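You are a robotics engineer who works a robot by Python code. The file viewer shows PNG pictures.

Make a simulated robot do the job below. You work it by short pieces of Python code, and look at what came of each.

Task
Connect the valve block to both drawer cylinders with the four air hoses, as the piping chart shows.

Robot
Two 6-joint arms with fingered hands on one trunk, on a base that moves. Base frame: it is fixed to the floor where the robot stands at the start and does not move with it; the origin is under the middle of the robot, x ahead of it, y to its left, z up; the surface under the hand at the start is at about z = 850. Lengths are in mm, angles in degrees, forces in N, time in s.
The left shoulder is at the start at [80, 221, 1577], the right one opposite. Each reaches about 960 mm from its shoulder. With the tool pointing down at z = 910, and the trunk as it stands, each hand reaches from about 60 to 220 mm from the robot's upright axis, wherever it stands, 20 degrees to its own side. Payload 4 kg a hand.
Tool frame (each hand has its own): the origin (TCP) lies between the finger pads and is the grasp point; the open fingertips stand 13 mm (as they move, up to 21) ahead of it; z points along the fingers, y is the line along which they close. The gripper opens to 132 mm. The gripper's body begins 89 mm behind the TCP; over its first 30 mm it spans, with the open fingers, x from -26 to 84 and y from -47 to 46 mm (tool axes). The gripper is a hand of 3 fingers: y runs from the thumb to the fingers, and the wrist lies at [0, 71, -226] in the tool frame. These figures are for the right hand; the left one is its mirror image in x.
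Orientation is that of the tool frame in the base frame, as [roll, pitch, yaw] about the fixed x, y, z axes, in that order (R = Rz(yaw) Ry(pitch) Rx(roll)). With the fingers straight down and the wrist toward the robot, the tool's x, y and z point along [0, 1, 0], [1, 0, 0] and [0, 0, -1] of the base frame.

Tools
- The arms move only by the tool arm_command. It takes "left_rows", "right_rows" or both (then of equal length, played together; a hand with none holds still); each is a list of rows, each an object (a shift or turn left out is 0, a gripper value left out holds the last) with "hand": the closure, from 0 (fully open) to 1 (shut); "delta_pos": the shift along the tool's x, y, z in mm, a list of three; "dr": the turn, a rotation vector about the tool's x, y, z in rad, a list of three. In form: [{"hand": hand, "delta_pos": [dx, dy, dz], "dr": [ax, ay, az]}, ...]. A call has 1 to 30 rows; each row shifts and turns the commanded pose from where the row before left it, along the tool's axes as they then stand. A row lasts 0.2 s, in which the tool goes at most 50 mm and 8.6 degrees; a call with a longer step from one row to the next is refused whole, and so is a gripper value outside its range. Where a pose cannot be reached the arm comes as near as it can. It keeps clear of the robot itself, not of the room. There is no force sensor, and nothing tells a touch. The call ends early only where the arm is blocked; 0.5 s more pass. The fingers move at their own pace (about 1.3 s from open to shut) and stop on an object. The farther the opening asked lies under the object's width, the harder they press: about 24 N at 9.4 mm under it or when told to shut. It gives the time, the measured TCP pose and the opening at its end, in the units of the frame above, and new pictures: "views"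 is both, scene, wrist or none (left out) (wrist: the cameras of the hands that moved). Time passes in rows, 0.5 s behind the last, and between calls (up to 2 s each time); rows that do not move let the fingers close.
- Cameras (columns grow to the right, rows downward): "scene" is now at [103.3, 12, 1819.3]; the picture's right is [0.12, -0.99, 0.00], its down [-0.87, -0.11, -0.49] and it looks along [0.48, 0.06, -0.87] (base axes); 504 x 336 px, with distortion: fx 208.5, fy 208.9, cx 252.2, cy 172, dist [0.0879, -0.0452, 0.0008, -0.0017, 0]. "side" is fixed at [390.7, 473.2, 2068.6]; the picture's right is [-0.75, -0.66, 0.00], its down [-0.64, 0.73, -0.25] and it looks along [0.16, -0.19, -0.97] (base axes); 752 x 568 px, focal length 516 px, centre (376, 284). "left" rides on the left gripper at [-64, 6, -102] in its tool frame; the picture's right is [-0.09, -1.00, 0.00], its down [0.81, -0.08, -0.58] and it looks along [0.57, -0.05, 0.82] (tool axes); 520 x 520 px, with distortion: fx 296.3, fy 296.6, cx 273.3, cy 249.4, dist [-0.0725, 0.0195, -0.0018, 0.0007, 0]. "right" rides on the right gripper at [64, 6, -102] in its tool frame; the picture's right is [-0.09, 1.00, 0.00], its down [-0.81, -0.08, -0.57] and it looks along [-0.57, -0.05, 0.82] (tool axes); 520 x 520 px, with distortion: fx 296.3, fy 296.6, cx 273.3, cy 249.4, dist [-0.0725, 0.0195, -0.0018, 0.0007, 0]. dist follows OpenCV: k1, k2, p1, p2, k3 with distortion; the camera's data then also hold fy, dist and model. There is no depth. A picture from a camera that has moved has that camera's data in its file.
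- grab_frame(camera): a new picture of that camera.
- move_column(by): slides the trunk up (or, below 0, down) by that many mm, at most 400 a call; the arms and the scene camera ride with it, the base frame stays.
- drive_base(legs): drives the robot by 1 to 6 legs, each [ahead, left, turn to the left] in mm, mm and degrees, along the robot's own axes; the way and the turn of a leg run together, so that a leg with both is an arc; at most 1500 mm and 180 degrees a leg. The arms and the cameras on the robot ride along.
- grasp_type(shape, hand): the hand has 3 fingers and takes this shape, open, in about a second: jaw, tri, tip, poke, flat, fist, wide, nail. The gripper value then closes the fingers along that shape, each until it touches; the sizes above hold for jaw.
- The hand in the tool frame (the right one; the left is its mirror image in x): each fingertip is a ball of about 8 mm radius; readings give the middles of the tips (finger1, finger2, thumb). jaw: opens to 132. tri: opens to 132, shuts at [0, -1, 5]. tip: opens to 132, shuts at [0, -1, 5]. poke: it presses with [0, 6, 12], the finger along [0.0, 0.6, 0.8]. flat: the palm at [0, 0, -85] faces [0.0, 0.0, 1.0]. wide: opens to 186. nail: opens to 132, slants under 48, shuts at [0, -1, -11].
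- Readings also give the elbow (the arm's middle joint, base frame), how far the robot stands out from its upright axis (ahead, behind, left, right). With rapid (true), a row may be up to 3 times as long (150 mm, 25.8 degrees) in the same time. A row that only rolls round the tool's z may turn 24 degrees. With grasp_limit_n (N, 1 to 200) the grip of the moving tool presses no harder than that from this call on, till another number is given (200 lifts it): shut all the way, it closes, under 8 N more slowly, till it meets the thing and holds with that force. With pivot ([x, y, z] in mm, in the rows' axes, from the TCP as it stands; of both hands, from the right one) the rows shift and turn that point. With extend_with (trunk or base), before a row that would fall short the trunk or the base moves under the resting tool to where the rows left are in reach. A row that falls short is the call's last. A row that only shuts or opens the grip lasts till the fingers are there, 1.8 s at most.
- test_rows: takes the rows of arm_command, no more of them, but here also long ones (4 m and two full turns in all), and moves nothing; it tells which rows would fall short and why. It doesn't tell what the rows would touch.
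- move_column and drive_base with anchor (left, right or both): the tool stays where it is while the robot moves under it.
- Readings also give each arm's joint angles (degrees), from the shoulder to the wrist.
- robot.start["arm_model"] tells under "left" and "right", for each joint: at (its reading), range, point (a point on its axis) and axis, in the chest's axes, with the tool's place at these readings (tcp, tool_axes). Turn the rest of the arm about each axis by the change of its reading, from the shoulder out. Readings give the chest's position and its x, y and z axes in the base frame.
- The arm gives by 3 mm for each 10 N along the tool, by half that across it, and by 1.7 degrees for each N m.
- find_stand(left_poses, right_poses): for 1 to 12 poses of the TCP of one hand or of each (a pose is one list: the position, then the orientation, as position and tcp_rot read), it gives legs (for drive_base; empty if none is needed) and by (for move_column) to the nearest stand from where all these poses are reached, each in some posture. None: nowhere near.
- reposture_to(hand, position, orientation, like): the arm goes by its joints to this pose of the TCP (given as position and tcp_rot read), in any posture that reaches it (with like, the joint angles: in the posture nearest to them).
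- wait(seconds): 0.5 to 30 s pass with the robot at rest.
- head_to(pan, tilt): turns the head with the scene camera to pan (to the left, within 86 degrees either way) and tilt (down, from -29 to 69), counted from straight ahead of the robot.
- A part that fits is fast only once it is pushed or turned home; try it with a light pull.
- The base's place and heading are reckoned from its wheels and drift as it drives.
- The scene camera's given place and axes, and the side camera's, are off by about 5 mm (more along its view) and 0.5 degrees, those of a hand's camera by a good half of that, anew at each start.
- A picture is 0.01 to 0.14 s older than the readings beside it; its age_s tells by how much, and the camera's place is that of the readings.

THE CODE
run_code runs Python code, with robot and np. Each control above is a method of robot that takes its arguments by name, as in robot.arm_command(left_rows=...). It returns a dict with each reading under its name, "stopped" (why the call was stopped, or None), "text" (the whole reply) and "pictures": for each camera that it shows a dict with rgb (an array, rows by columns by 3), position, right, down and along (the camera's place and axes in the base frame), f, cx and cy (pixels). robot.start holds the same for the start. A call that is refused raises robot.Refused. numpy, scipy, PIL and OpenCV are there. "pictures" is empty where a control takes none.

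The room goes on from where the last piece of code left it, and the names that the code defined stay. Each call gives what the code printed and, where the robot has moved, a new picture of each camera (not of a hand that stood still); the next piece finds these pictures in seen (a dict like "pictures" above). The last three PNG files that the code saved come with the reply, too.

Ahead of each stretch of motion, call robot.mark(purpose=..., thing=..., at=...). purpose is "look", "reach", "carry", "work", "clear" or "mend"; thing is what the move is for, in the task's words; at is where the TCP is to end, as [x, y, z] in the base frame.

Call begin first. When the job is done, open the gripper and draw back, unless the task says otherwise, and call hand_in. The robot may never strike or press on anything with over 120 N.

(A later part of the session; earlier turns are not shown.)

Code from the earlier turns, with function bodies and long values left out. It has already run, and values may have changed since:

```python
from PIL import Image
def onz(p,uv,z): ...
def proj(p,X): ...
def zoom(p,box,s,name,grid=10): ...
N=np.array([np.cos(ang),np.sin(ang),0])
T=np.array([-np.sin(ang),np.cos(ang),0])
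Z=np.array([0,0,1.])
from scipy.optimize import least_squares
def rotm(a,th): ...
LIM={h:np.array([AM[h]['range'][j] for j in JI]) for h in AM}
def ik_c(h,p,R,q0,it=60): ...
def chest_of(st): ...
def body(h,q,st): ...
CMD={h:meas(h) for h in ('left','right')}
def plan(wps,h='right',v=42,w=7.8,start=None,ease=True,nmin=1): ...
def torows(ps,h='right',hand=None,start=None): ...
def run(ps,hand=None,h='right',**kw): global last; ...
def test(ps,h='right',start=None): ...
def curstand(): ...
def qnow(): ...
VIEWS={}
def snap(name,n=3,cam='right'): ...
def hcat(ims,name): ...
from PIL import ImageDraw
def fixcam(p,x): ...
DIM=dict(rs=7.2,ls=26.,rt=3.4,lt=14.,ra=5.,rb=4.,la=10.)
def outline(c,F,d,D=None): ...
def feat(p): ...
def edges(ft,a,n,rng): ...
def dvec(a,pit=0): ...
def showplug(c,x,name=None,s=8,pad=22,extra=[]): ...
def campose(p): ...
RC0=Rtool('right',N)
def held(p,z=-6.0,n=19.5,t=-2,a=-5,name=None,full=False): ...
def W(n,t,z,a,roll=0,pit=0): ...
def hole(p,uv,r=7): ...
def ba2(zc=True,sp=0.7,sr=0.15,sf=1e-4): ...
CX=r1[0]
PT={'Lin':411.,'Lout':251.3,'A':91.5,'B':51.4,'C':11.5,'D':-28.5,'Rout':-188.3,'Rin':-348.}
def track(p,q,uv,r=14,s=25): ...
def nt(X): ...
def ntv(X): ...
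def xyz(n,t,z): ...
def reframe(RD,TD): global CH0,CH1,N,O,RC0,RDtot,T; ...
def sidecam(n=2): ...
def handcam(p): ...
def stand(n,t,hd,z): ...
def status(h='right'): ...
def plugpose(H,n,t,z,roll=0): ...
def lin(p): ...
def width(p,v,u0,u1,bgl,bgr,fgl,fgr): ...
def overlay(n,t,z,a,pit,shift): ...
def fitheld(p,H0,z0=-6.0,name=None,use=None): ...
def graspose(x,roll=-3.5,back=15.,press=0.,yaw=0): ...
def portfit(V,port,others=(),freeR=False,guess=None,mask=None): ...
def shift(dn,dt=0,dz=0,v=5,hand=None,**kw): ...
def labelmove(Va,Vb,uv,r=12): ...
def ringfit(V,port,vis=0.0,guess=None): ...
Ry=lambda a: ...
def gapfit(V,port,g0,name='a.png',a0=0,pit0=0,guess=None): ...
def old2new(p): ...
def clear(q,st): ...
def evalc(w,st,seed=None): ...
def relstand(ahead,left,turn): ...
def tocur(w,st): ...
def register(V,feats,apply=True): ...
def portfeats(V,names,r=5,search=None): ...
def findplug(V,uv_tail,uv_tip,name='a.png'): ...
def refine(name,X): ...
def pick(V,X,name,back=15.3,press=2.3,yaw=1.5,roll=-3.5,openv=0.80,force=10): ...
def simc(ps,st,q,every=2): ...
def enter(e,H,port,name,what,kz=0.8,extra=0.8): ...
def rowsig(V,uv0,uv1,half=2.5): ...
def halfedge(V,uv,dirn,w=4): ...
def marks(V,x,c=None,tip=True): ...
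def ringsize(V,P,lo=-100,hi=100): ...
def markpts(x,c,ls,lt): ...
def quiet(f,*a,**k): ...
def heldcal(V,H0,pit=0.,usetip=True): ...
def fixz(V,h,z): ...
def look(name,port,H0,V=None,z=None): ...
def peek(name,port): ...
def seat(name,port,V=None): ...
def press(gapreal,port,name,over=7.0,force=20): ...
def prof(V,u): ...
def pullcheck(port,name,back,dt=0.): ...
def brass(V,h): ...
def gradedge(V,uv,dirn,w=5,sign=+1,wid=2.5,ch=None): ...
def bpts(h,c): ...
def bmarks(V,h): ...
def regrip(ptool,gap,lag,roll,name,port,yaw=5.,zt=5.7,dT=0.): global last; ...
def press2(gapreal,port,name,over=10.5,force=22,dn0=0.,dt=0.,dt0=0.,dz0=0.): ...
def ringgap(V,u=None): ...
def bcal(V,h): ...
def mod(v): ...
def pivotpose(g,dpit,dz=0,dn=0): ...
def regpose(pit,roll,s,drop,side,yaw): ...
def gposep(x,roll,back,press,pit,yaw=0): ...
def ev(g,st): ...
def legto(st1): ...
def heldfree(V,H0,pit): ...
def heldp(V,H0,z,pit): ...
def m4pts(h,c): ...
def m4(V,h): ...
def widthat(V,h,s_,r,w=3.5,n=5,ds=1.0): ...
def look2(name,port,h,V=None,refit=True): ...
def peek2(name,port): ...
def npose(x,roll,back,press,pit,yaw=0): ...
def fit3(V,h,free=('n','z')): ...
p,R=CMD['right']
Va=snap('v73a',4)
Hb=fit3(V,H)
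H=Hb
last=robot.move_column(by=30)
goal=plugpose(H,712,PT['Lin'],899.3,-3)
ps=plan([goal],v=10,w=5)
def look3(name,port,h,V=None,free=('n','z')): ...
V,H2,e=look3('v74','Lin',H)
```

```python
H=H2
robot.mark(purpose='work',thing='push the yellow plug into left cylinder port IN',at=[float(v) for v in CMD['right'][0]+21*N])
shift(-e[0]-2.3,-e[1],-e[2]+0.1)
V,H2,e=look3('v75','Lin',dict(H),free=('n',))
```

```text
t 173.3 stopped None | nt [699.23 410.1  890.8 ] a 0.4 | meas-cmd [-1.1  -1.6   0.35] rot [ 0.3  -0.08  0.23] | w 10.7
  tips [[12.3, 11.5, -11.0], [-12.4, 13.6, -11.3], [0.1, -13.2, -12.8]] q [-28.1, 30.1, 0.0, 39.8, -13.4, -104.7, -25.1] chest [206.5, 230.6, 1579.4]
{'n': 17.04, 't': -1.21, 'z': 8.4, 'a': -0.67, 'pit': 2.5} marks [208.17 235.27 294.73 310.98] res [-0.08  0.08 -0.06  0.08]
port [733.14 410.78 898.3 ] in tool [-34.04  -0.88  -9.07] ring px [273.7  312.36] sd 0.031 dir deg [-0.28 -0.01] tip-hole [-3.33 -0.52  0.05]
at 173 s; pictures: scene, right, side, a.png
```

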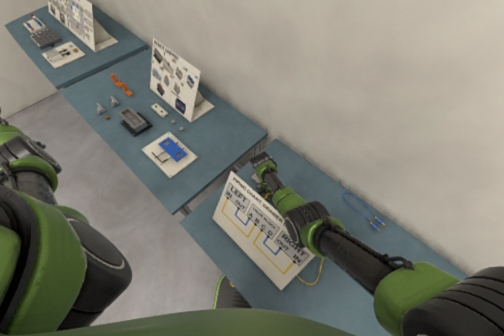

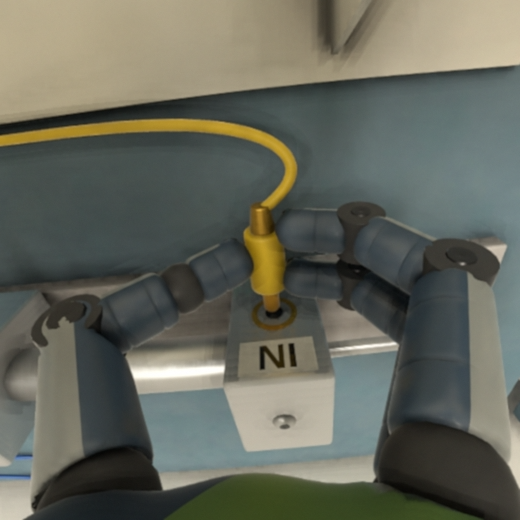

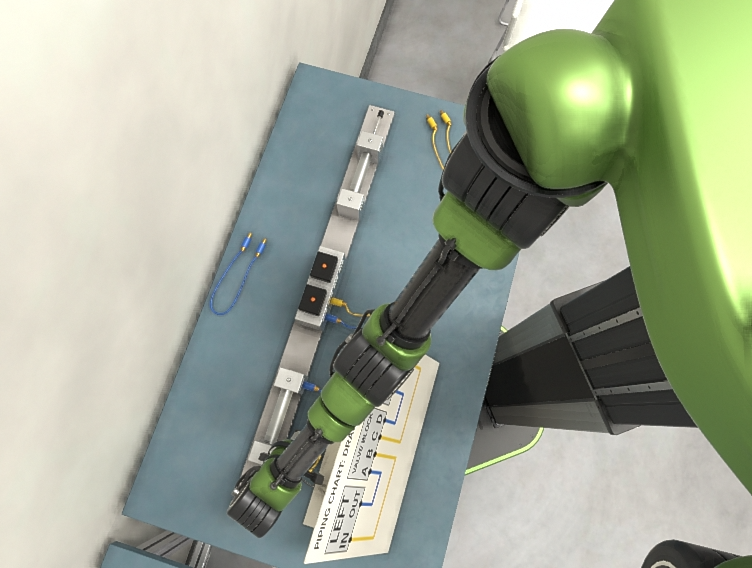

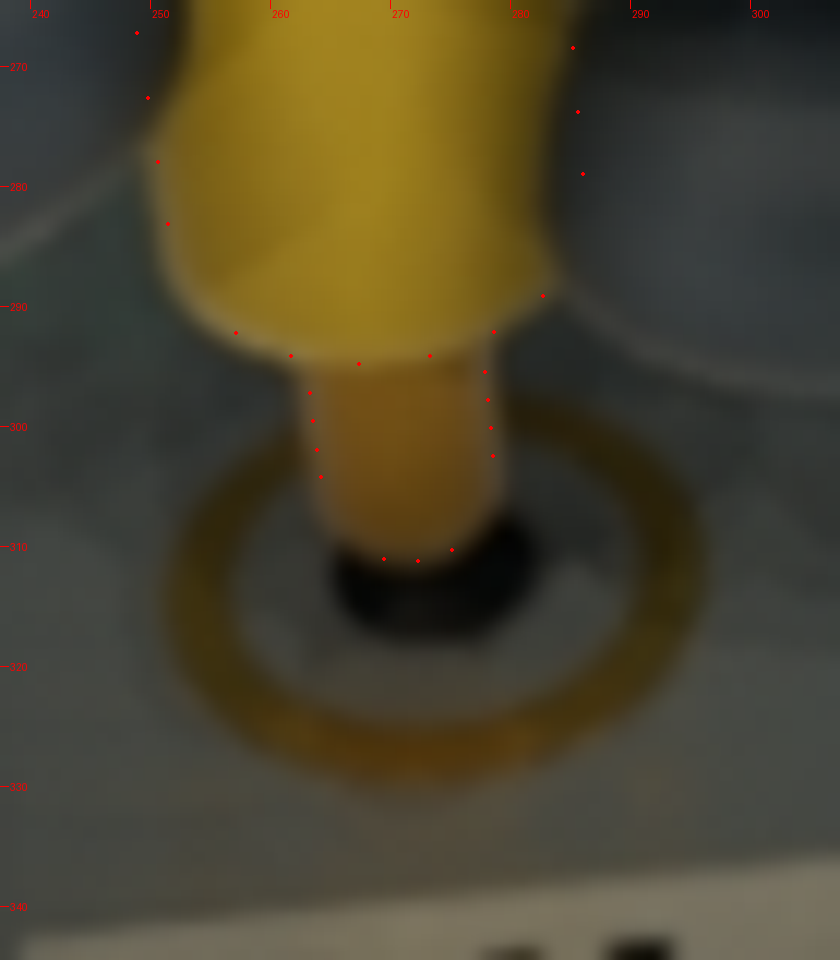

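```python
def peek3(name,port):
    V=snap(name,4); c=fixcam(V,CX); tp,tR=campose(V); P,sd_=ringsize(V,ringfit(V,port),-100,100)
    print('port in tool',tR.T@(P-tp),'ring px',proj(c,P),'marks',m4(V,H).round(1).ravel()); zoom(V,(238,265,308,345),12,'a.png'); return V
shift(3.8,0.5,0.1)
V=peek3('v76','Lin')
```

```text
t 174.1 stopped None | nt [703.81 411.13 890.7 ] a 0.4 | meas-cmd [-0.32 -1.07  0.15] rot [ 0.2  -0.18  0.23] | w 10.7
  tips [[12.3, 11.5, -11.0], [-12.4, 13.6, -11.3], [0.1, -13.2, -12.8]] q [-27.7, 30.7, 0.0, 38.9, -13.7, -104.1, -25.3] chest [206.5, 230.7, 1579.4]
port in tool [-29.89  -1.43  -8.62] ring px [271.61 305.42] marks [260.2 208.2 263.5 236.  270.4 294.7 272.2 309.9]
at 174 s; pictures: scene, right, side, a.png
```

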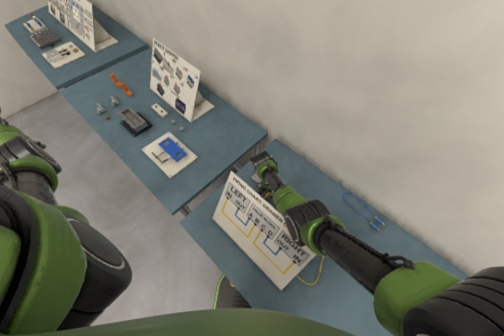

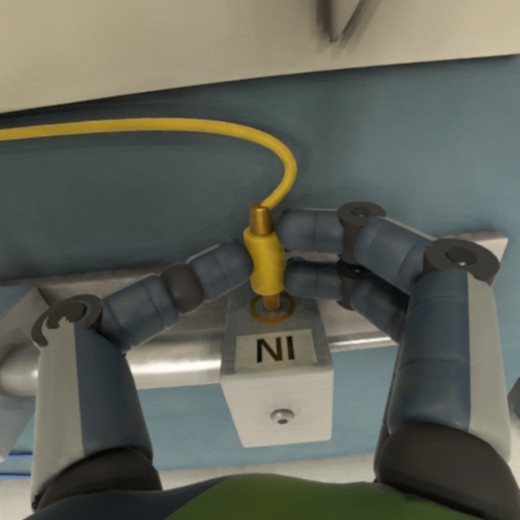

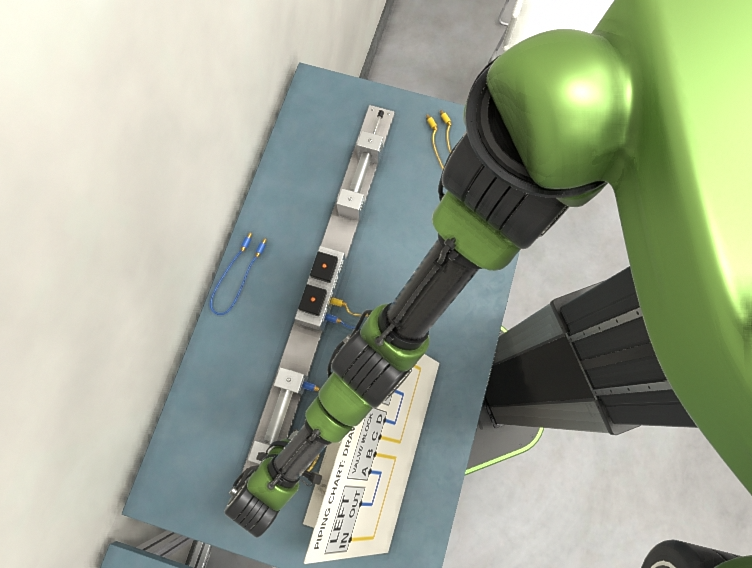

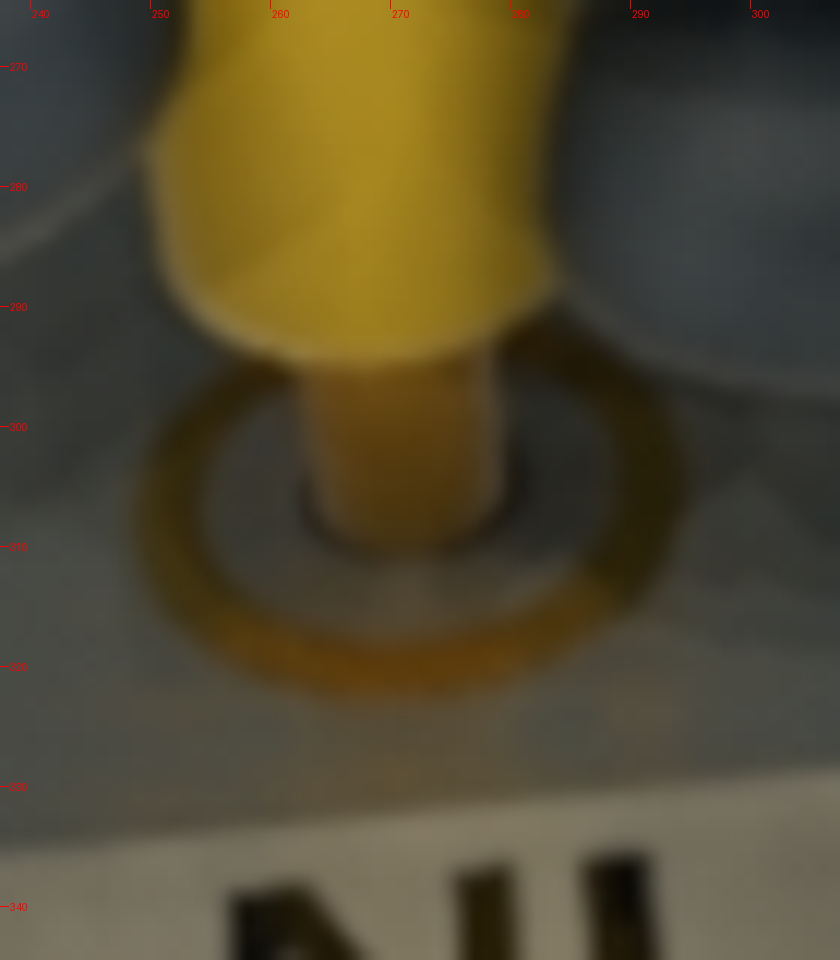

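```python
shift(5.0,0.1,0,v=2.5)
V=peek3('v77','Lin')
```

```text
t 175.1 stopped None | nt [707.12 411.1  891.8 ] a 0.4 | meas-cmd [-2.01 -1.19  1.25] rot [ 0.3  -0.18  0.23] | w 10.9
  tips [[12.3, 11.5, -11.0], [-12.0, 12.8, -11.6], [0.1, -13.2, -12.8]] q [-27.3, 31.5, 0.0, 37.3, -13.8, -103.4, -25.6] chest [205.5, 230.0, 1579.4]
port in tool [-26.63  -1.79  -8.37] ring px [270.07 299.96] marks [260.1 207.1 263.3 234.4 270.2 293.5 272.8 315.1]
at 175 s; pictures: scene, right, side, a.png
```

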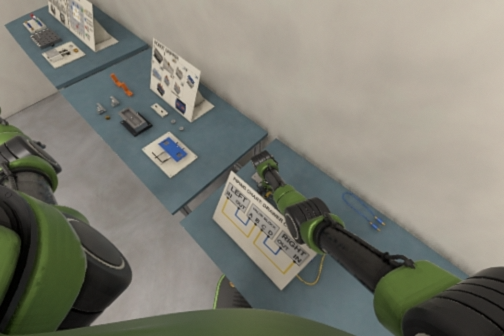

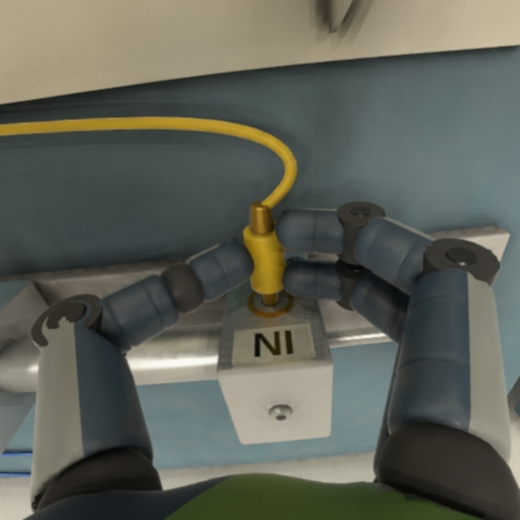

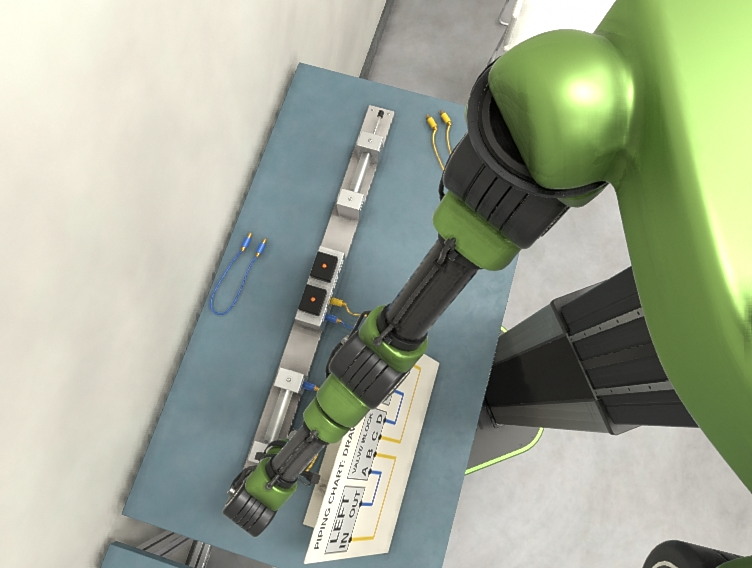

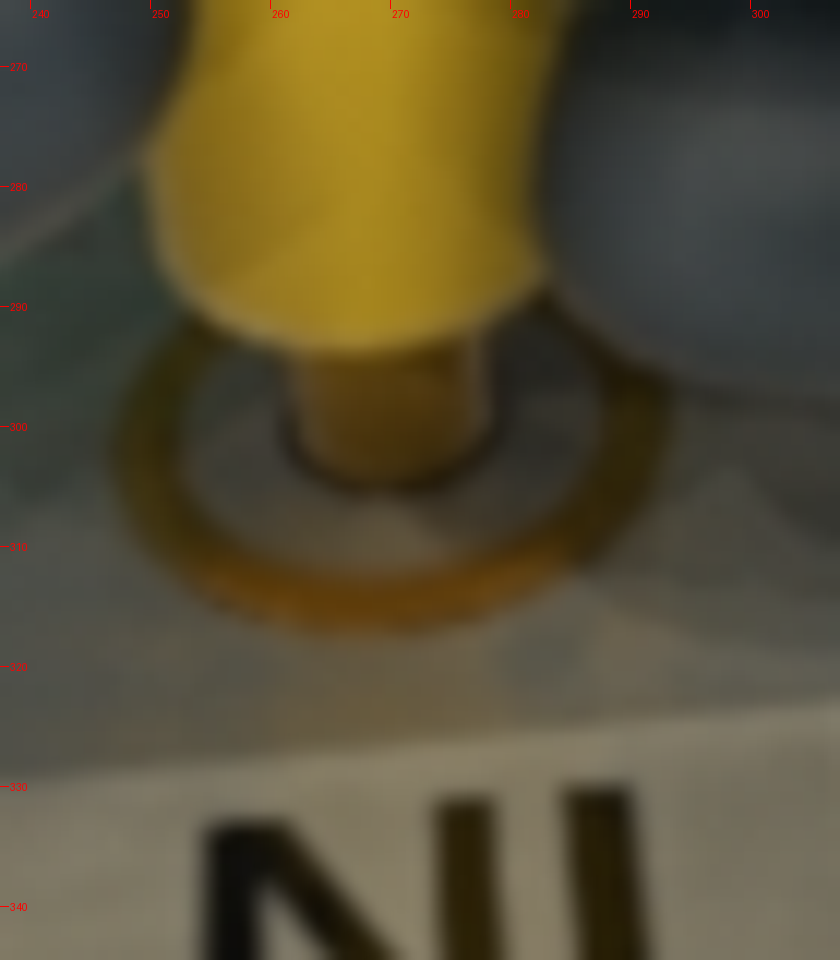

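```python
shift(4.2,0.3,-0.2,v=2.5)
V=peek3('v78','Lin')
```

```text
t 176.2 stopped None | nt [711.58 411.87 891.2 ] a 0.4 | meas-cmd [-1.75 -0.73  0.85] rot [ 0.3  -0.08  0.23] | w 10.9
  tips [[12.3, 11.5, -11.0], [-12.0, 12.8, -11.6], [0.1, -13.2, -12.8]] q [-27.0, 32.1, 0.0, 36.3, -14.0, -103.0, -25.8] chest [205.6, 230.0, 1579.4]
port in tool [-24.09  -2.22  -6.6 ] ring px [268.58 293.15] marks [260.1 206.8 263.3 234.9 270.2 292.9 272.1 309.4]
at 176 s; pictures: scene, right, side, a.png
```

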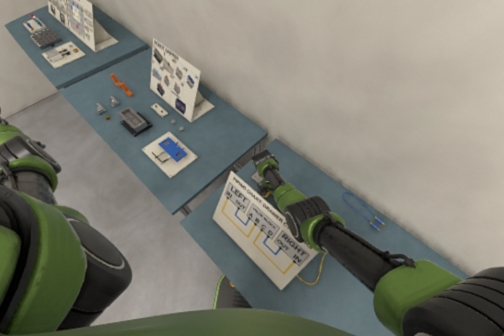

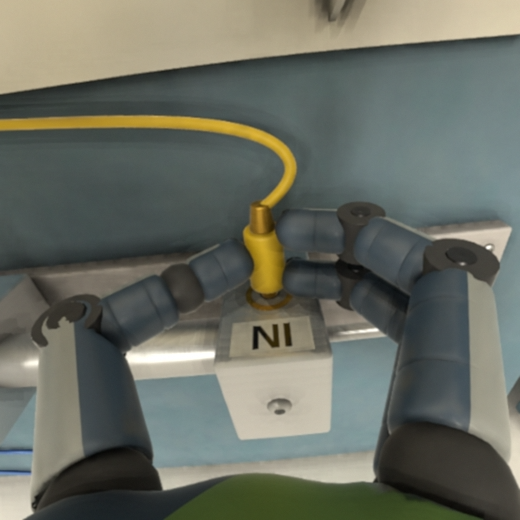

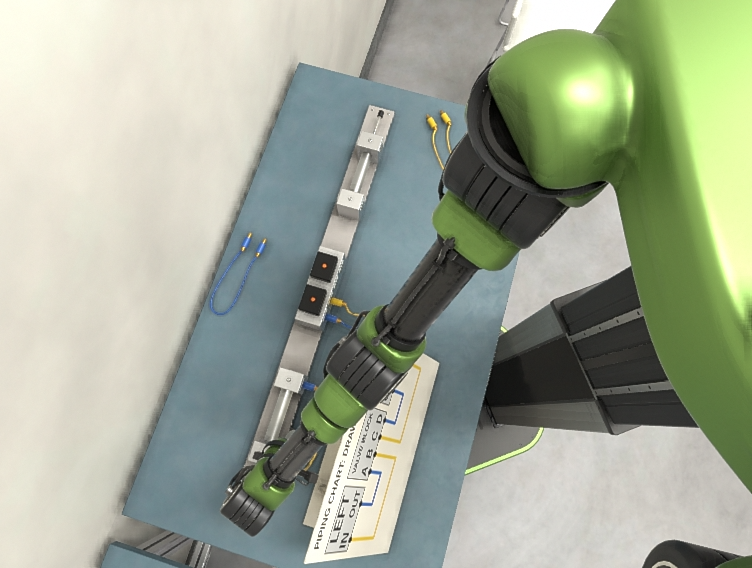

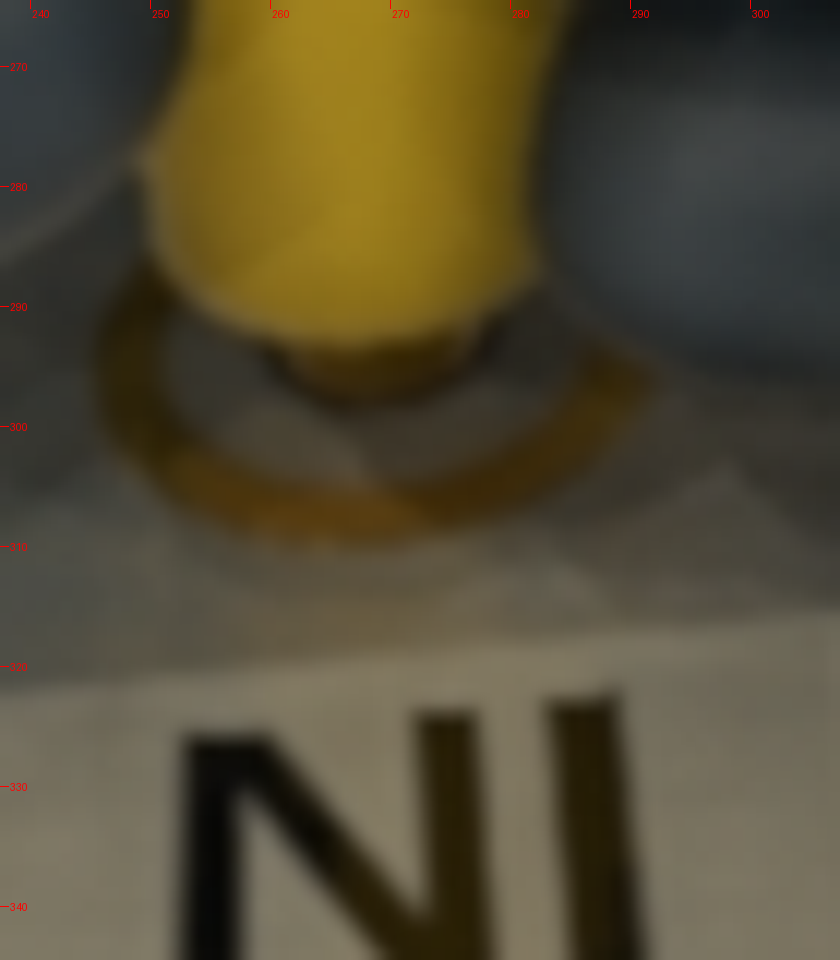

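```python
def regrip3(ptool,gap,lag,roll,name,port,yaw=5.,zt=-9.3,Fn=22.3,pit=0.,openv=0.84):
    global last
    p,R=CMD['right']; pu=p-lag*N; Pc=nt(pu+R@np.array(ptool))
    Hn=dict(n=Fn,t=-0.8-Fn*np.tan(np.radians(yaw)),z=-zt,a=-yaw,pit=pit); g=plugpose(Hn,Pc[0]-gap,Pc[1],Pc[2],roll); print('clear',ev(g,curstand()))
    mv=plan([g],v=5,w=4,start=(pu,R),ease=False)
    rows=torows([(pu,R),(pu,R)]+mv,'right',None)
    for r in rows[1:]: r['hand']=openv
    last=robot.arm_command(right_rows=rows); CMD['right']=mv[-1]; status()
    V=snap(name,4); c=fixcam(V,CX); tp,tR=campose(V); P,sd_=ringsize(V,ringfit(V,port),-95,95); pt=tR.T@(P-tp)
    h=fit3(V,dict(DIM,n=Fn,t=pt[1]+.5,z=-pt[2],a=-yaw,pit=pit),free=('n',)) if False else None
    print('port in tool',pt,'sd %.2f'%sd_,'ring px',proj(c,P)); zoom(V,(220,200,320,340),7,'a.png'); return V,pt
V,pt=regrip3((-22.4,-2.2,-8.5),6.1,1.4,-3,'v79','Lin',pit=1.0)
```

```text
clear (np.float64(37.29475401192801), array([ -28.65,   31.4 ,   37.56,  -16.83, -102.26,  -27.94]))
t 178.1 stopped None | nt [705.49 410.   888.9 ] a 4.8 | meas-cmd [-0.49 -1.45  0.01] rot [ 0.13 -0.35  0.24] | w 20.9
  tips [[12.2, 18.8, -10.8], [-11.8, 18.4, -10.9], [0.1, -19.9, -12.3]] q [-28.6, 29.3, 0.0, 40.9, -16.9, -103.1, -27.8] chest [205.7, 229.9, 1580.4]
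port in tool [-29.04  -2.05  -9.38] sd 0.02 ring px [270.05 305.42]
at 178 s; pictures: scene, right, side, a.png
```

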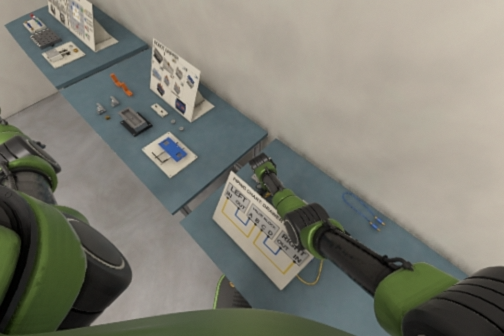

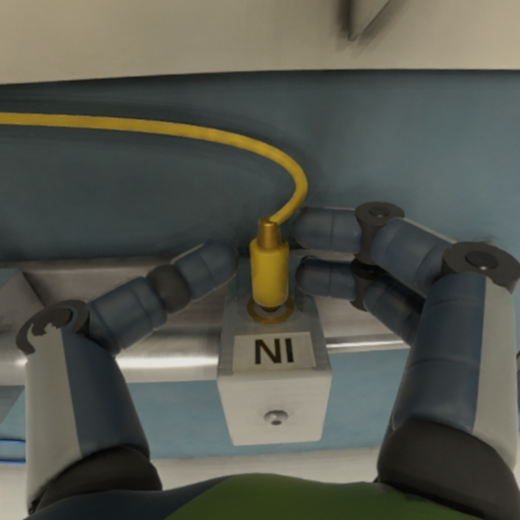

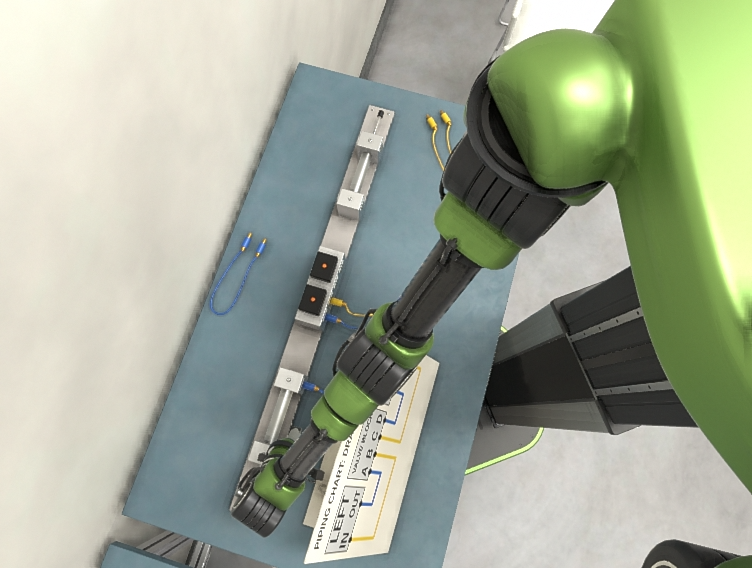

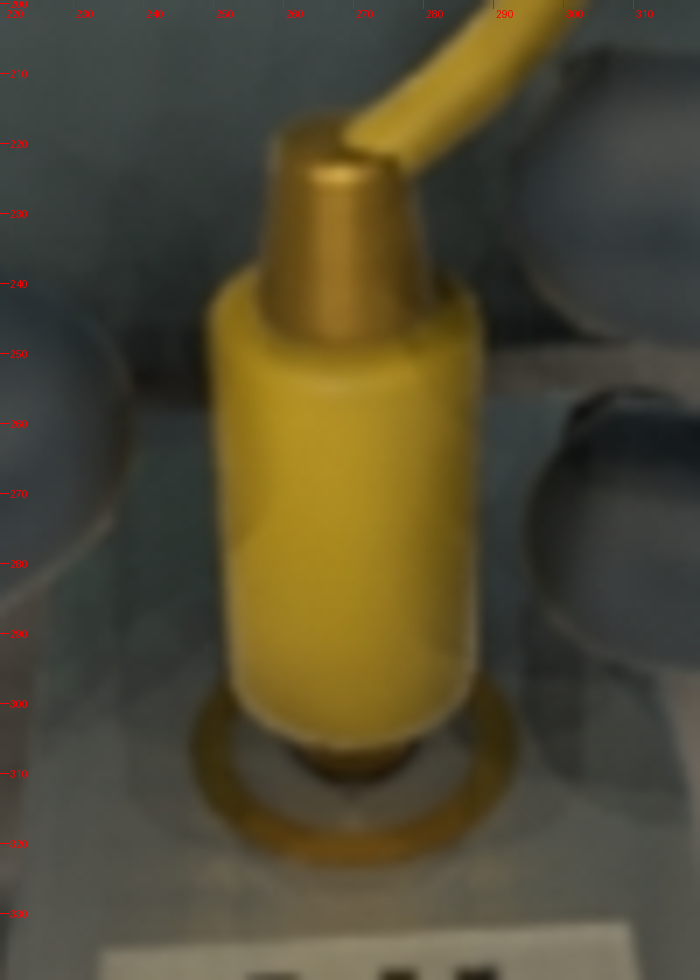

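```python
def press3(gapreal,port,name,over=10.5,force=22,dn0=0.,dt=0.,dt0=0.,dz0=0.):
    p,R=CMD['right']; p=p+dn0*N+dt0*T+dz0*Z; tot=gapreal+over; n=int(np.ceil(tot/3.0))
    run([(p,R),(p,R)]+[(p+(tot*N+dt*T)*(i+1)/n,R) for i in range(n)],hand=1.0,grasp_limit_n=force)
    V=snap(name,4); zoom(V,(220,200,320,340),7,'a.png'); return V
V=press3(6.1,'Lin','v80',over=9.5,dn0=0.5,dt=1.0)
```

```text
t 180.6 stopped None | nt [713.54 409.94 888.8 ] a 4.7 | meas-cmd [-8.54 -2.52 -0.09] rot [ 0.43 -0.25  0.35] | w 8.8
  tips [[11.9, 10.8, -11.1], [-12.3, 11.5, -11.9], [0.2, -13.5, -12.5]] q [-27.5, 31.2, 0.0, 37.2, -17.3, -101.4, -28.4] chest [202.1, 228.4, 1579.7]
at 181 s; pictures: scene, right, side, a.png
```

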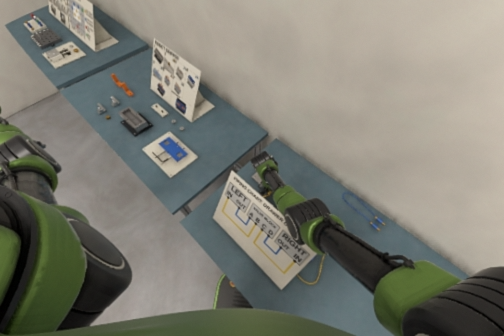

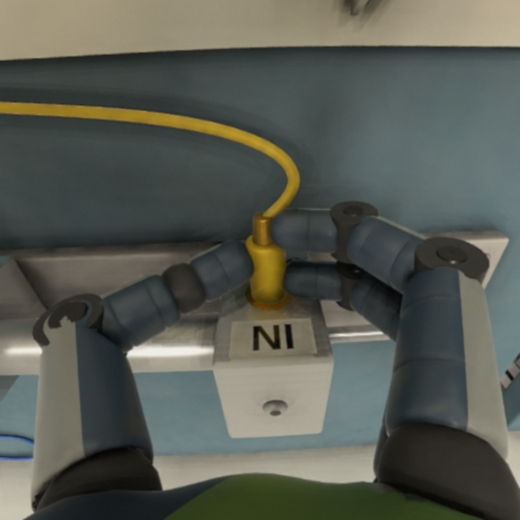

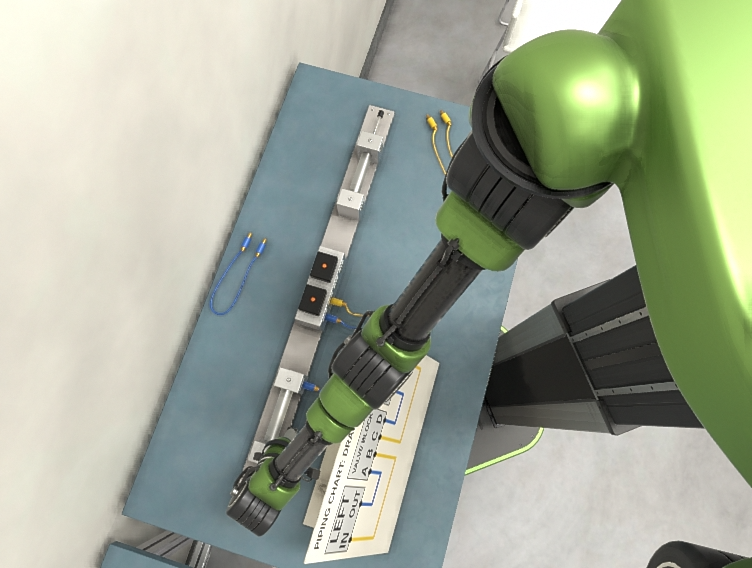

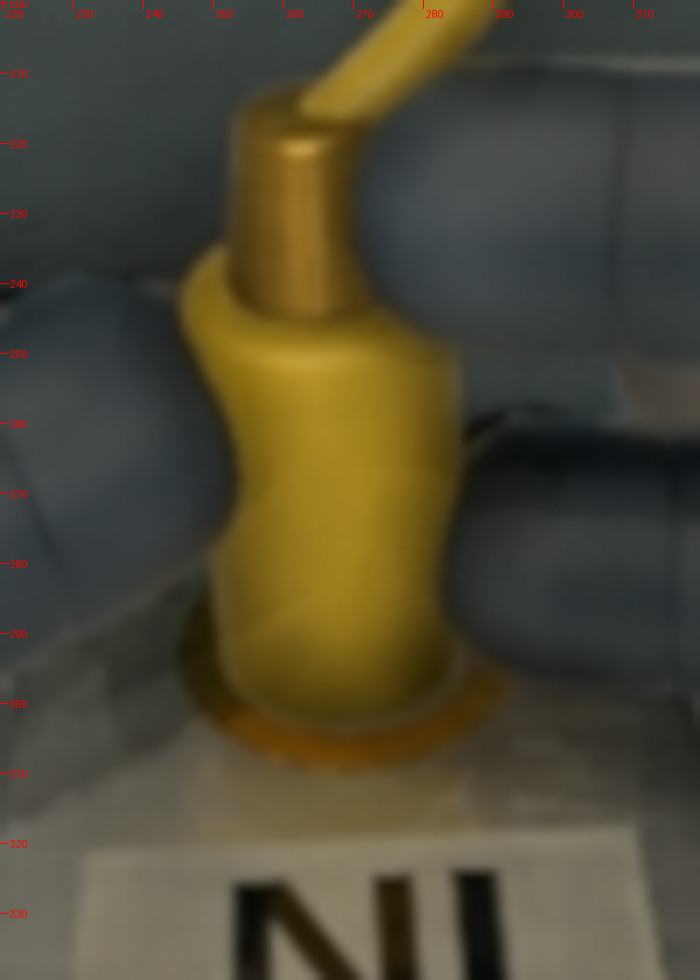

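```python
def pull3(port,name,back,dt=0.):
    p,R=CMD['right']; robot.mark(purpose='work',thing='light pull on the plug in port '+port,at=[float(v) for v in p-back*N])
    n=int(np.ceil(back/4.5)); run([(p-(back*N+dt*T)*(i+1)/n,R) for i in range(n)],grasp_limit_n=10); return snap(name,4)
V=pull3('LEFT IN','v81',10.8,1.0)
hcat([zoom(VIEWS[k],(235,270,300,325),8,None) for k in ('v80','v81')],'a.png')
```

```text
t 182.0 stopped None | nt [712.52 409.87 889.9 ] a 4.6 | meas-cmd [ 1.23 -1.58  1.01] rot [ 0.13 -0.36  0.44] | w 8.7
  tips [[12.9, 10.5, -9.4], [-11.7, 12.9, -11.3], [0.4, -14.2, -12.6]] q [-28.0, 30.0, 0.0, 39.9, -17.2, -102.6, -28.0] chest [207.0, 231.3, 1581.3]
at 182 s; pictures: scene, side, a.png
```

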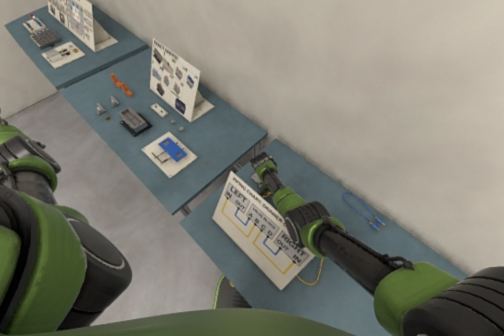

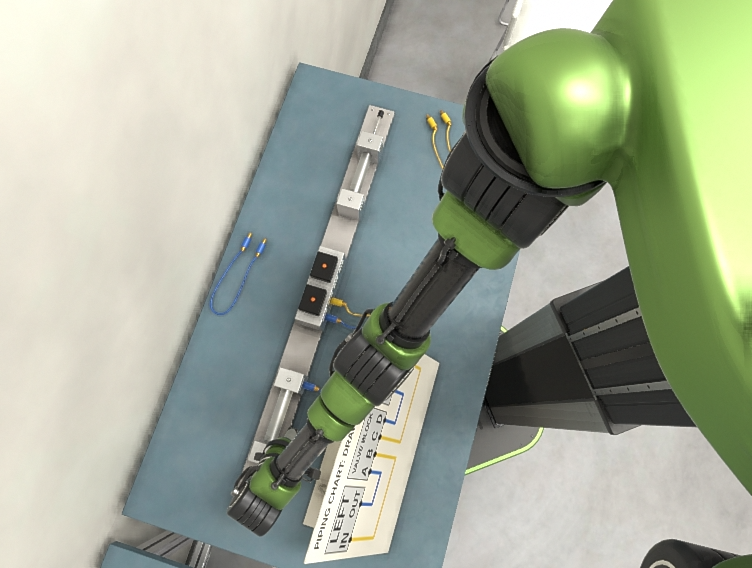

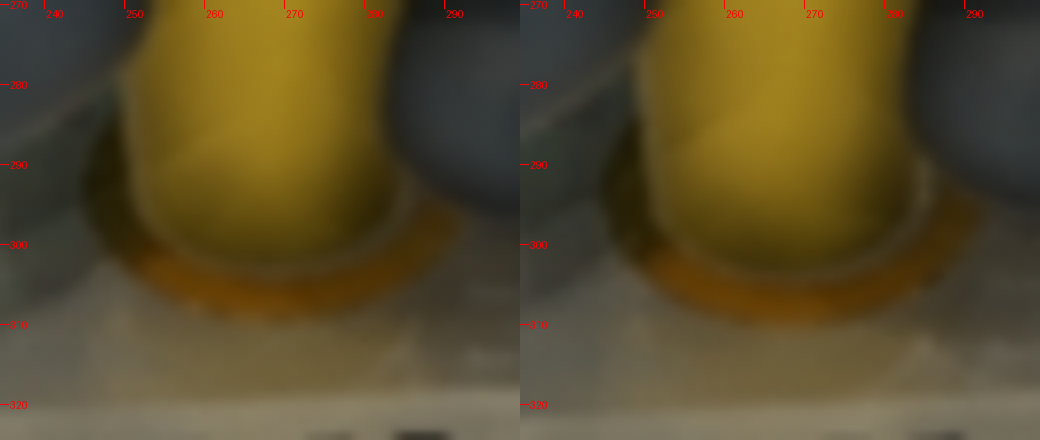

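```python
S=sidecam(3); zoom(S,(410,100,470,160),14,'a.png')
for uv in ((431.5,121.5),(445.5,117.5),(428,115),(442,111),(435,129),(449.5,125)): print(uv,nt(onz(S,uv,857.5)).round(1))
print(LIM['right'])
y2a=dict(DIM,n=641,t=-495,z=857.5,a=-50,pit=0); y2b=dict(DIM,n=610,t=-522,z=857.5,a=-50,pit=0)
Hn_=dict(n=17,t=-1,z=8.5,a=0,pit=0); Hp_=dict(n=22.3,t=-2.7,z=9.3,a=-5,pit=0)
poses={'a':npose(y2a,0,15,0,0),'b':npose(y2b,0,15,0,0),'C':plugpose(Hn_,708,12.6,899,-27),'Cp':plugpose(Hp_,741,12.6,899,-27),'R':plugpose(Hn_,708,-348,899,-10),'Rp':plugpose(Hp_,741,-348,899,-10)}
def evs(g,st,seeds=([0,10,70,0,-90,0],[30,0,80,20,-70,90],[-20,0,80,-20,-90,-50])):
    c_,Rz=chest_of(st)
    for sd in seeds:
        q,e=ik_c('right',Rz.T@(g[0]+[0,0,5]-c_),Rz.T@g[1],sd)
        if e<1: return q
    return None
for stt in ((200,-100,10),(150,-100,0),(200,-50,0),(250,-100,0),(150,-50,0),(200,-150,10),(150,-150,10),(100,-100,0),(150,-200,20),(200,-50,-10)):
    st=stand(*stt,1580); print(stt,[(k,None if q is None else q.round().astype(int).tolist()) for k,q in ((k,evs(g,st)) for k,g in poses.items())])
```

```text
(431.5, 121.5) [ 629.5 -493.7  857.5]
(445.5, 117.5) [ 597.2 -515.8  857.5]
(428, 115) [ 643.4 -509.6  857.5]
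(442, 111) [ 611.  -531.8  857.5]
(435, 129) [ 614.8 -475.   857.5]
(449.5, 125) [ 581.4 -497.4  857.5]
[[-107.  107.]
 [ -66.  124.]
 [   2.  147.]
 [-164.  164.]
 [-115.  115.]
 [-172.  172.]]
(200, -100, 10) [('a', [30, 6, 67, -34, -95, -56]), ('b', [35, 3, 71, -36, -93, -61]), ('C', [-27, 16, 63, -10, -87, -52]), ('Cp', [-25, 20, 58, -13, -83, -57]), ('R', [12, 0, 83, -30, -84, -88]), ('Rp', [12, 4, 79, -30, -80, -92])]
(150, -100, 0) [('a', [14, 22, 45, -32, -93, -49]), ('b', [19, 17, 53, -34, -93, -53]), ('C', [-33, 36, 30, -11, -74, -53]), ('Cp', None), ('R', [-1, 15, 65, -30, -82, -84]), ('Rp', [-1, 19, 59, -31, -77, -87])]
(200, -50, 0) [('a', [22, 15, 56, -35, -92, -57]), ('b', [27, 11, 60, -37, -90, -61]), ('C', [-31, 19, 60, -11, -85, -57]), ('Cp', [-30, 22, 53, -13, -80, -62]), ('R', [6, 7, 76, -30, -80, -92]), ('Rp', [6, 10, 71, -30, -76, -95])]
(250, -100, 0) [('a', [18, 3, 71, -34, -97, -55]), ('b', [24, 0, 74, -36, -94, -60]), ('C', [-39, 16, 63, -10, -88, -50]), ('Cp', [-38, 20, 58, -12, -83, -54]), ('R', [-1, -2, 85, -30, -85, -86]), ('Rp', [-1, 2, 81, -30, -81, -90])]
(150, -50, 0) [('a', [20, 25, 39, -34, -88, -52]), ('b', [25, 21, 47, -36, -88, -57]), ('C', [-28, 28, 44, -12, -79, -59]), ('Cp', [-27, 34, 34, -14, -72, -62]), ('R', [6, 15, 64, -31, -78, -90]), ('Rp', [5, 20, 58, -31, -73, -92])]
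(200, -150, 10) [('a', [23, 4, 70, -31, -99, -51]), ('b', [28, 0, 74, -34, -97, -56]), ('C', [-31, 22, 53, -10, -85, -47]), ('Cp', [-30, 26, 47, -12, -80, -52]), ('R', [4, 1, 83, -30, -87, -82]), ('Rp', [5, 4, 79, -30, -83, -86])]
(150, -150, 10) [('a', [21, 12, 59, -31, -98, -48]), ('b', [26, 8, 65, -33, -97, -53]), ('C', [-28, 32, 37, -10, -78, -49]), ('Cp', [-26, 40, 23, -13, -69, -52]), ('R', [5, 9, 73, -30, -86, -82]), ('Rp', [5, 13, 68, -31, -81, -85])]
(100, -100, 0) [('a', None), ('b', [17, 29, 33, -33, -87, -48]), ('C', None), ('Cp', None), ('R', [-1, 25, 49, -31, -77, -82]), ('Rp', [0, 31, 40, -32, -70, -83])]
(150, -200, 20) [('a', [28, 6, 68, -30, -101, -47]), ('b', [33, 1, 73, -32, -99, -52]), ('C', [-22, 30, 41, -10, -80, -45]), ('Cp', [-21, 35, 32, -12, -74, -49]), ('R', [11, 4, 79, -30, -89, -78]), ('Rp', [11, 7, 75, -30, -85, -82])]
(200, -50, -10) [('a', [9, 22, 45, -34, -90, -52]), ('b', [14, 18, 51, -35, -90, -57]), ('C', [-40, 27, 46, -11, -80, -58]), ('Cp', [-39, 32, 37, -13, -73, -61]), ('R', [-6, 13, 67, -31, -80, -89]), ('Rp', [-6, 17, 61, -31, -75, -92])]
at 182 s; pictures: a.png
```

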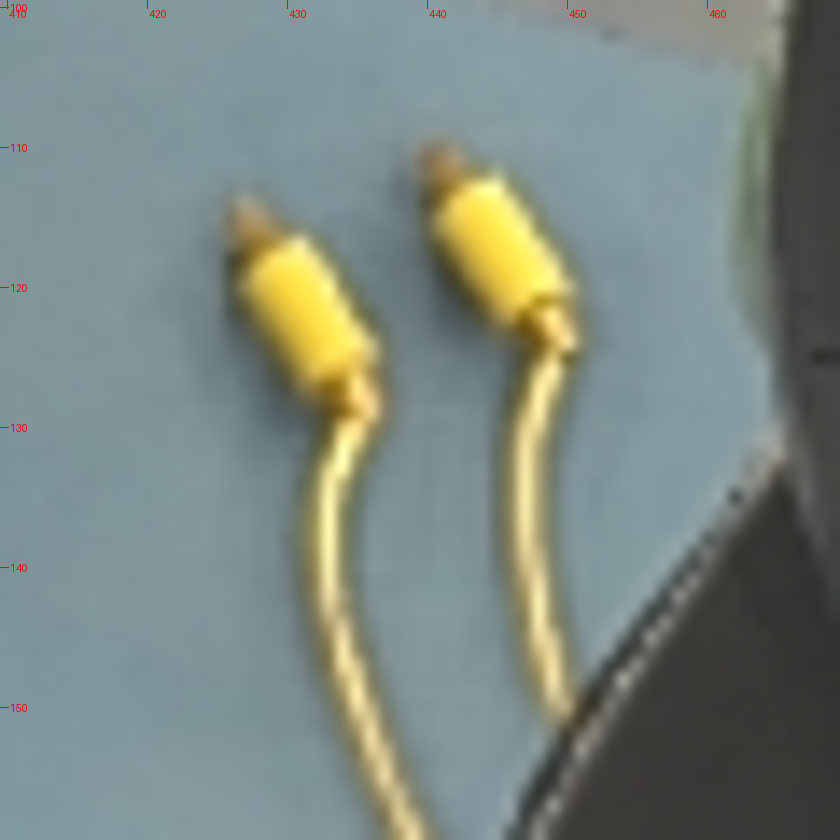

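```python
y2a=dict(DIM,n=637.5,t=-502,z=857.5,a=-50,pit=0); y2b=dict(DIM,n=605.3,t=-525,z=857.5,a=-50,pit=0)
st2=stand(205,-110,8,1580); leg=legto(st2); print(leg)
p,R=CMD['right']; p=p+1.0*N
top=W(712,410,975,8,-14,-4)
ps=plan([(p+28*Z-6*N,R),top],start=(p,R),v=35); q=simc(ps,curstand(),qnow(),every=1); test([(p,R)]+ps)
for u in np.linspace(0,1,11):
    s_=relstand(*(np.array(leg)*u)); pts,tp,tR=body('right',q,s_); pl=rotm(Z,np.radians(s_[2]-curstand()[2]))@(np.array(last['left_position'])-np.r_[curstand()[:2],0])+np.r_[s_[:2],0]
    print('%.1f'%u,'base',nt(np.r_[s_[:2],0]).round(),'tcp',nt(tp).round(),'clear %.0f'%clear(q,s_),'left',nt(pl).round())
```

```text
[-167.22530933501582, -171.46845791167223, -29.38591831533884]
0 [708. 411. 903.] [ -28.   30.   42.  -17. -105.  -29.] err 0.0 clear 40
1 [706. 411. 932.] [ -28.   25.   56.  -17. -111.  -33.] err 0.0 clear 43
2 [709. 411. 961.] [ -26.   21.   68.  -15. -114.  -38.] err 0.1 clear 46
3 [712. 410. 975.] [ -24.   20.   72.  -13. -115.  -40.] err 0.0 clear 44
min clear 40
every row is in reach
right fingertips at the last pose, as now bent (base frame): [[447.0, 673.0, 989.0], [466.0, 688.0, 989.0], [470.0, 659.0, 985.0]]
0.0 base [292. 110.   0.] tcp [712. 410. 980.] clear 44 left [ 114.  990. 1210.]
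0.1 base [289.  87.   0.] tcp [723. 364. 980.] clear 47 left [ 156.  974. 1210.]
0.2 base [284.  63.   0.] tcp [732. 318. 980.] clear 47 left [ 197.  956. 1210.]
0.3 base [278.  40.   0.] tcp [739. 272. 980.] clear 49 left [ 237.  937. 1210.]
0.4 base [271.  17.   0.] tcp [743. 225. 980.] clear 56 left [ 276.  915. 1210.]
0.5 base [263.  -5.   0.] tcp [745. 178. 980.] clear 68 left [ 314.  891. 1210.]
0.6 base [253. -28.   0.] tcp [744. 131. 980.] clear 67 left [ 350.  865. 1210.]
0.7 base [243. -49.   0.] tcp [741.  84. 980.] clear 70 left [ 385.  837. 1210.]
0.8 base [231. -70.   0.] tcp [736.  37. 980.] clear 88 left [ 419.  808. 1210.]
0.9 base [219. -90.   0.] tcp [728.  -9. 980.] clear 118 left [ 451.  777. 1210.]
1.0 base [ 205. -110.    0.] tcp [718. -55. 980.] clear 152 left [ 481.  744. 1210.]
at 182 s; pictures: scene, side
```

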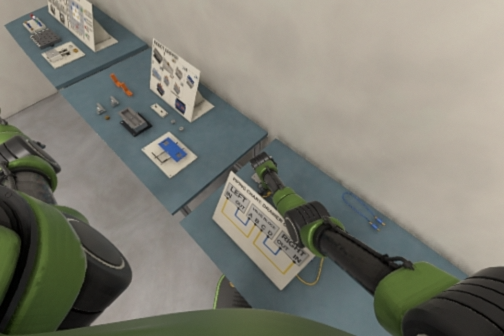

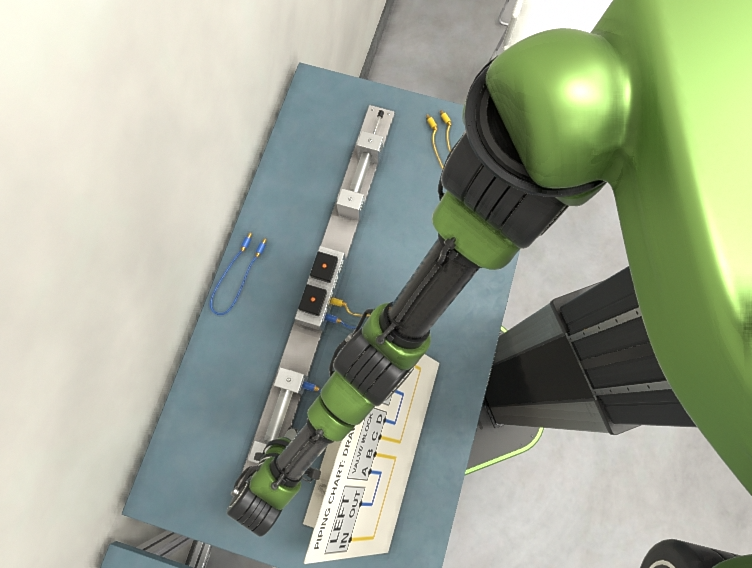

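```python
top=W(702,408,992,8,-20,-5)
ps=plan([(p+28*Z-7*N,R),top],start=(p,R),v=35); q=simc(ps,curstand(),qnow(),every=1)
print([round(clear(q,relstand(*(np.array(leg)*u)))) for u in np.linspace(0,1,11)])
robot.mark(purpose='clear',thing='yellow plug in left cylinder port IN',at=[float(v) for v in top[0]])
run([(p,R),(p,R)]+ps,hand=0.81)
V82=snap('v82',3)
hov=npose(y2a,0,15,-30,0)
robot.mark(purpose='reach',thing='second yellow air hose, first plug',at=[float(v) for v in hov[0]])
last=robot.drive_base(legs=[leg]); print(last['stopped'],last['robot x, y, heading'],st2,last['chest position'])
V=snap('v83',4); CMD['right']=campose(V); print(nt(CMD['right'][0]))
hcat([Image.fromarray(V82['rgb']),Image.fromarray(V['rgb'])],'r.png')
```

```text
0 [708. 412. 902.] [ -28.   30.   42.  -17. -105.  -29.] err 0.0 clear 40
1 [705. 411. 928.] [ -28.   25.   55.  -17. -111.  -32.] err 0.0 clear 41
2 [703. 409. 954.] [ -26.   20.   68.  -14. -113.  -36.] err 0.1 clear 42
3 [702. 408. 979.] [ -24.   17.   77.  -11. -115.  -39.] err 0.0 clear 34
4 [702. 408. 992.] [ -23.   15.   81.   -9. -115.  -41.] err 2.1 clear 31
min clear 31
[31, 40, 43, 50, 54, 55, 53, 60, 84, 117, 153]
t 183.9 stopped None | nt [699.87 404.92 993.1 ] a 8.0 | meas-cmd [-2.13 -3.08  1.1 ] rot [-0.   -0.19 -0.06] | w 26.2
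  tips [[12.6, 21.0, -11.0], [-11.1, 22.0, -11.2], [0.2, -21.7, -12.4]] q [-23.0, 13.9, 0.0, 83.2, -9.3, -115.5, -41.1] chest [206.1, 229.5, 1578.4]
None [224.6, -8.9, 33.0] (np.float64(225.9022788710458), np.float64(-12.167316460323875), np.float64(33.414081684661156), 1580) [226.7, -2.6, 1579.4]
[709.58 -53.79 992.12]
at 187 s; pictures: scene, right, left, side, r.png
```

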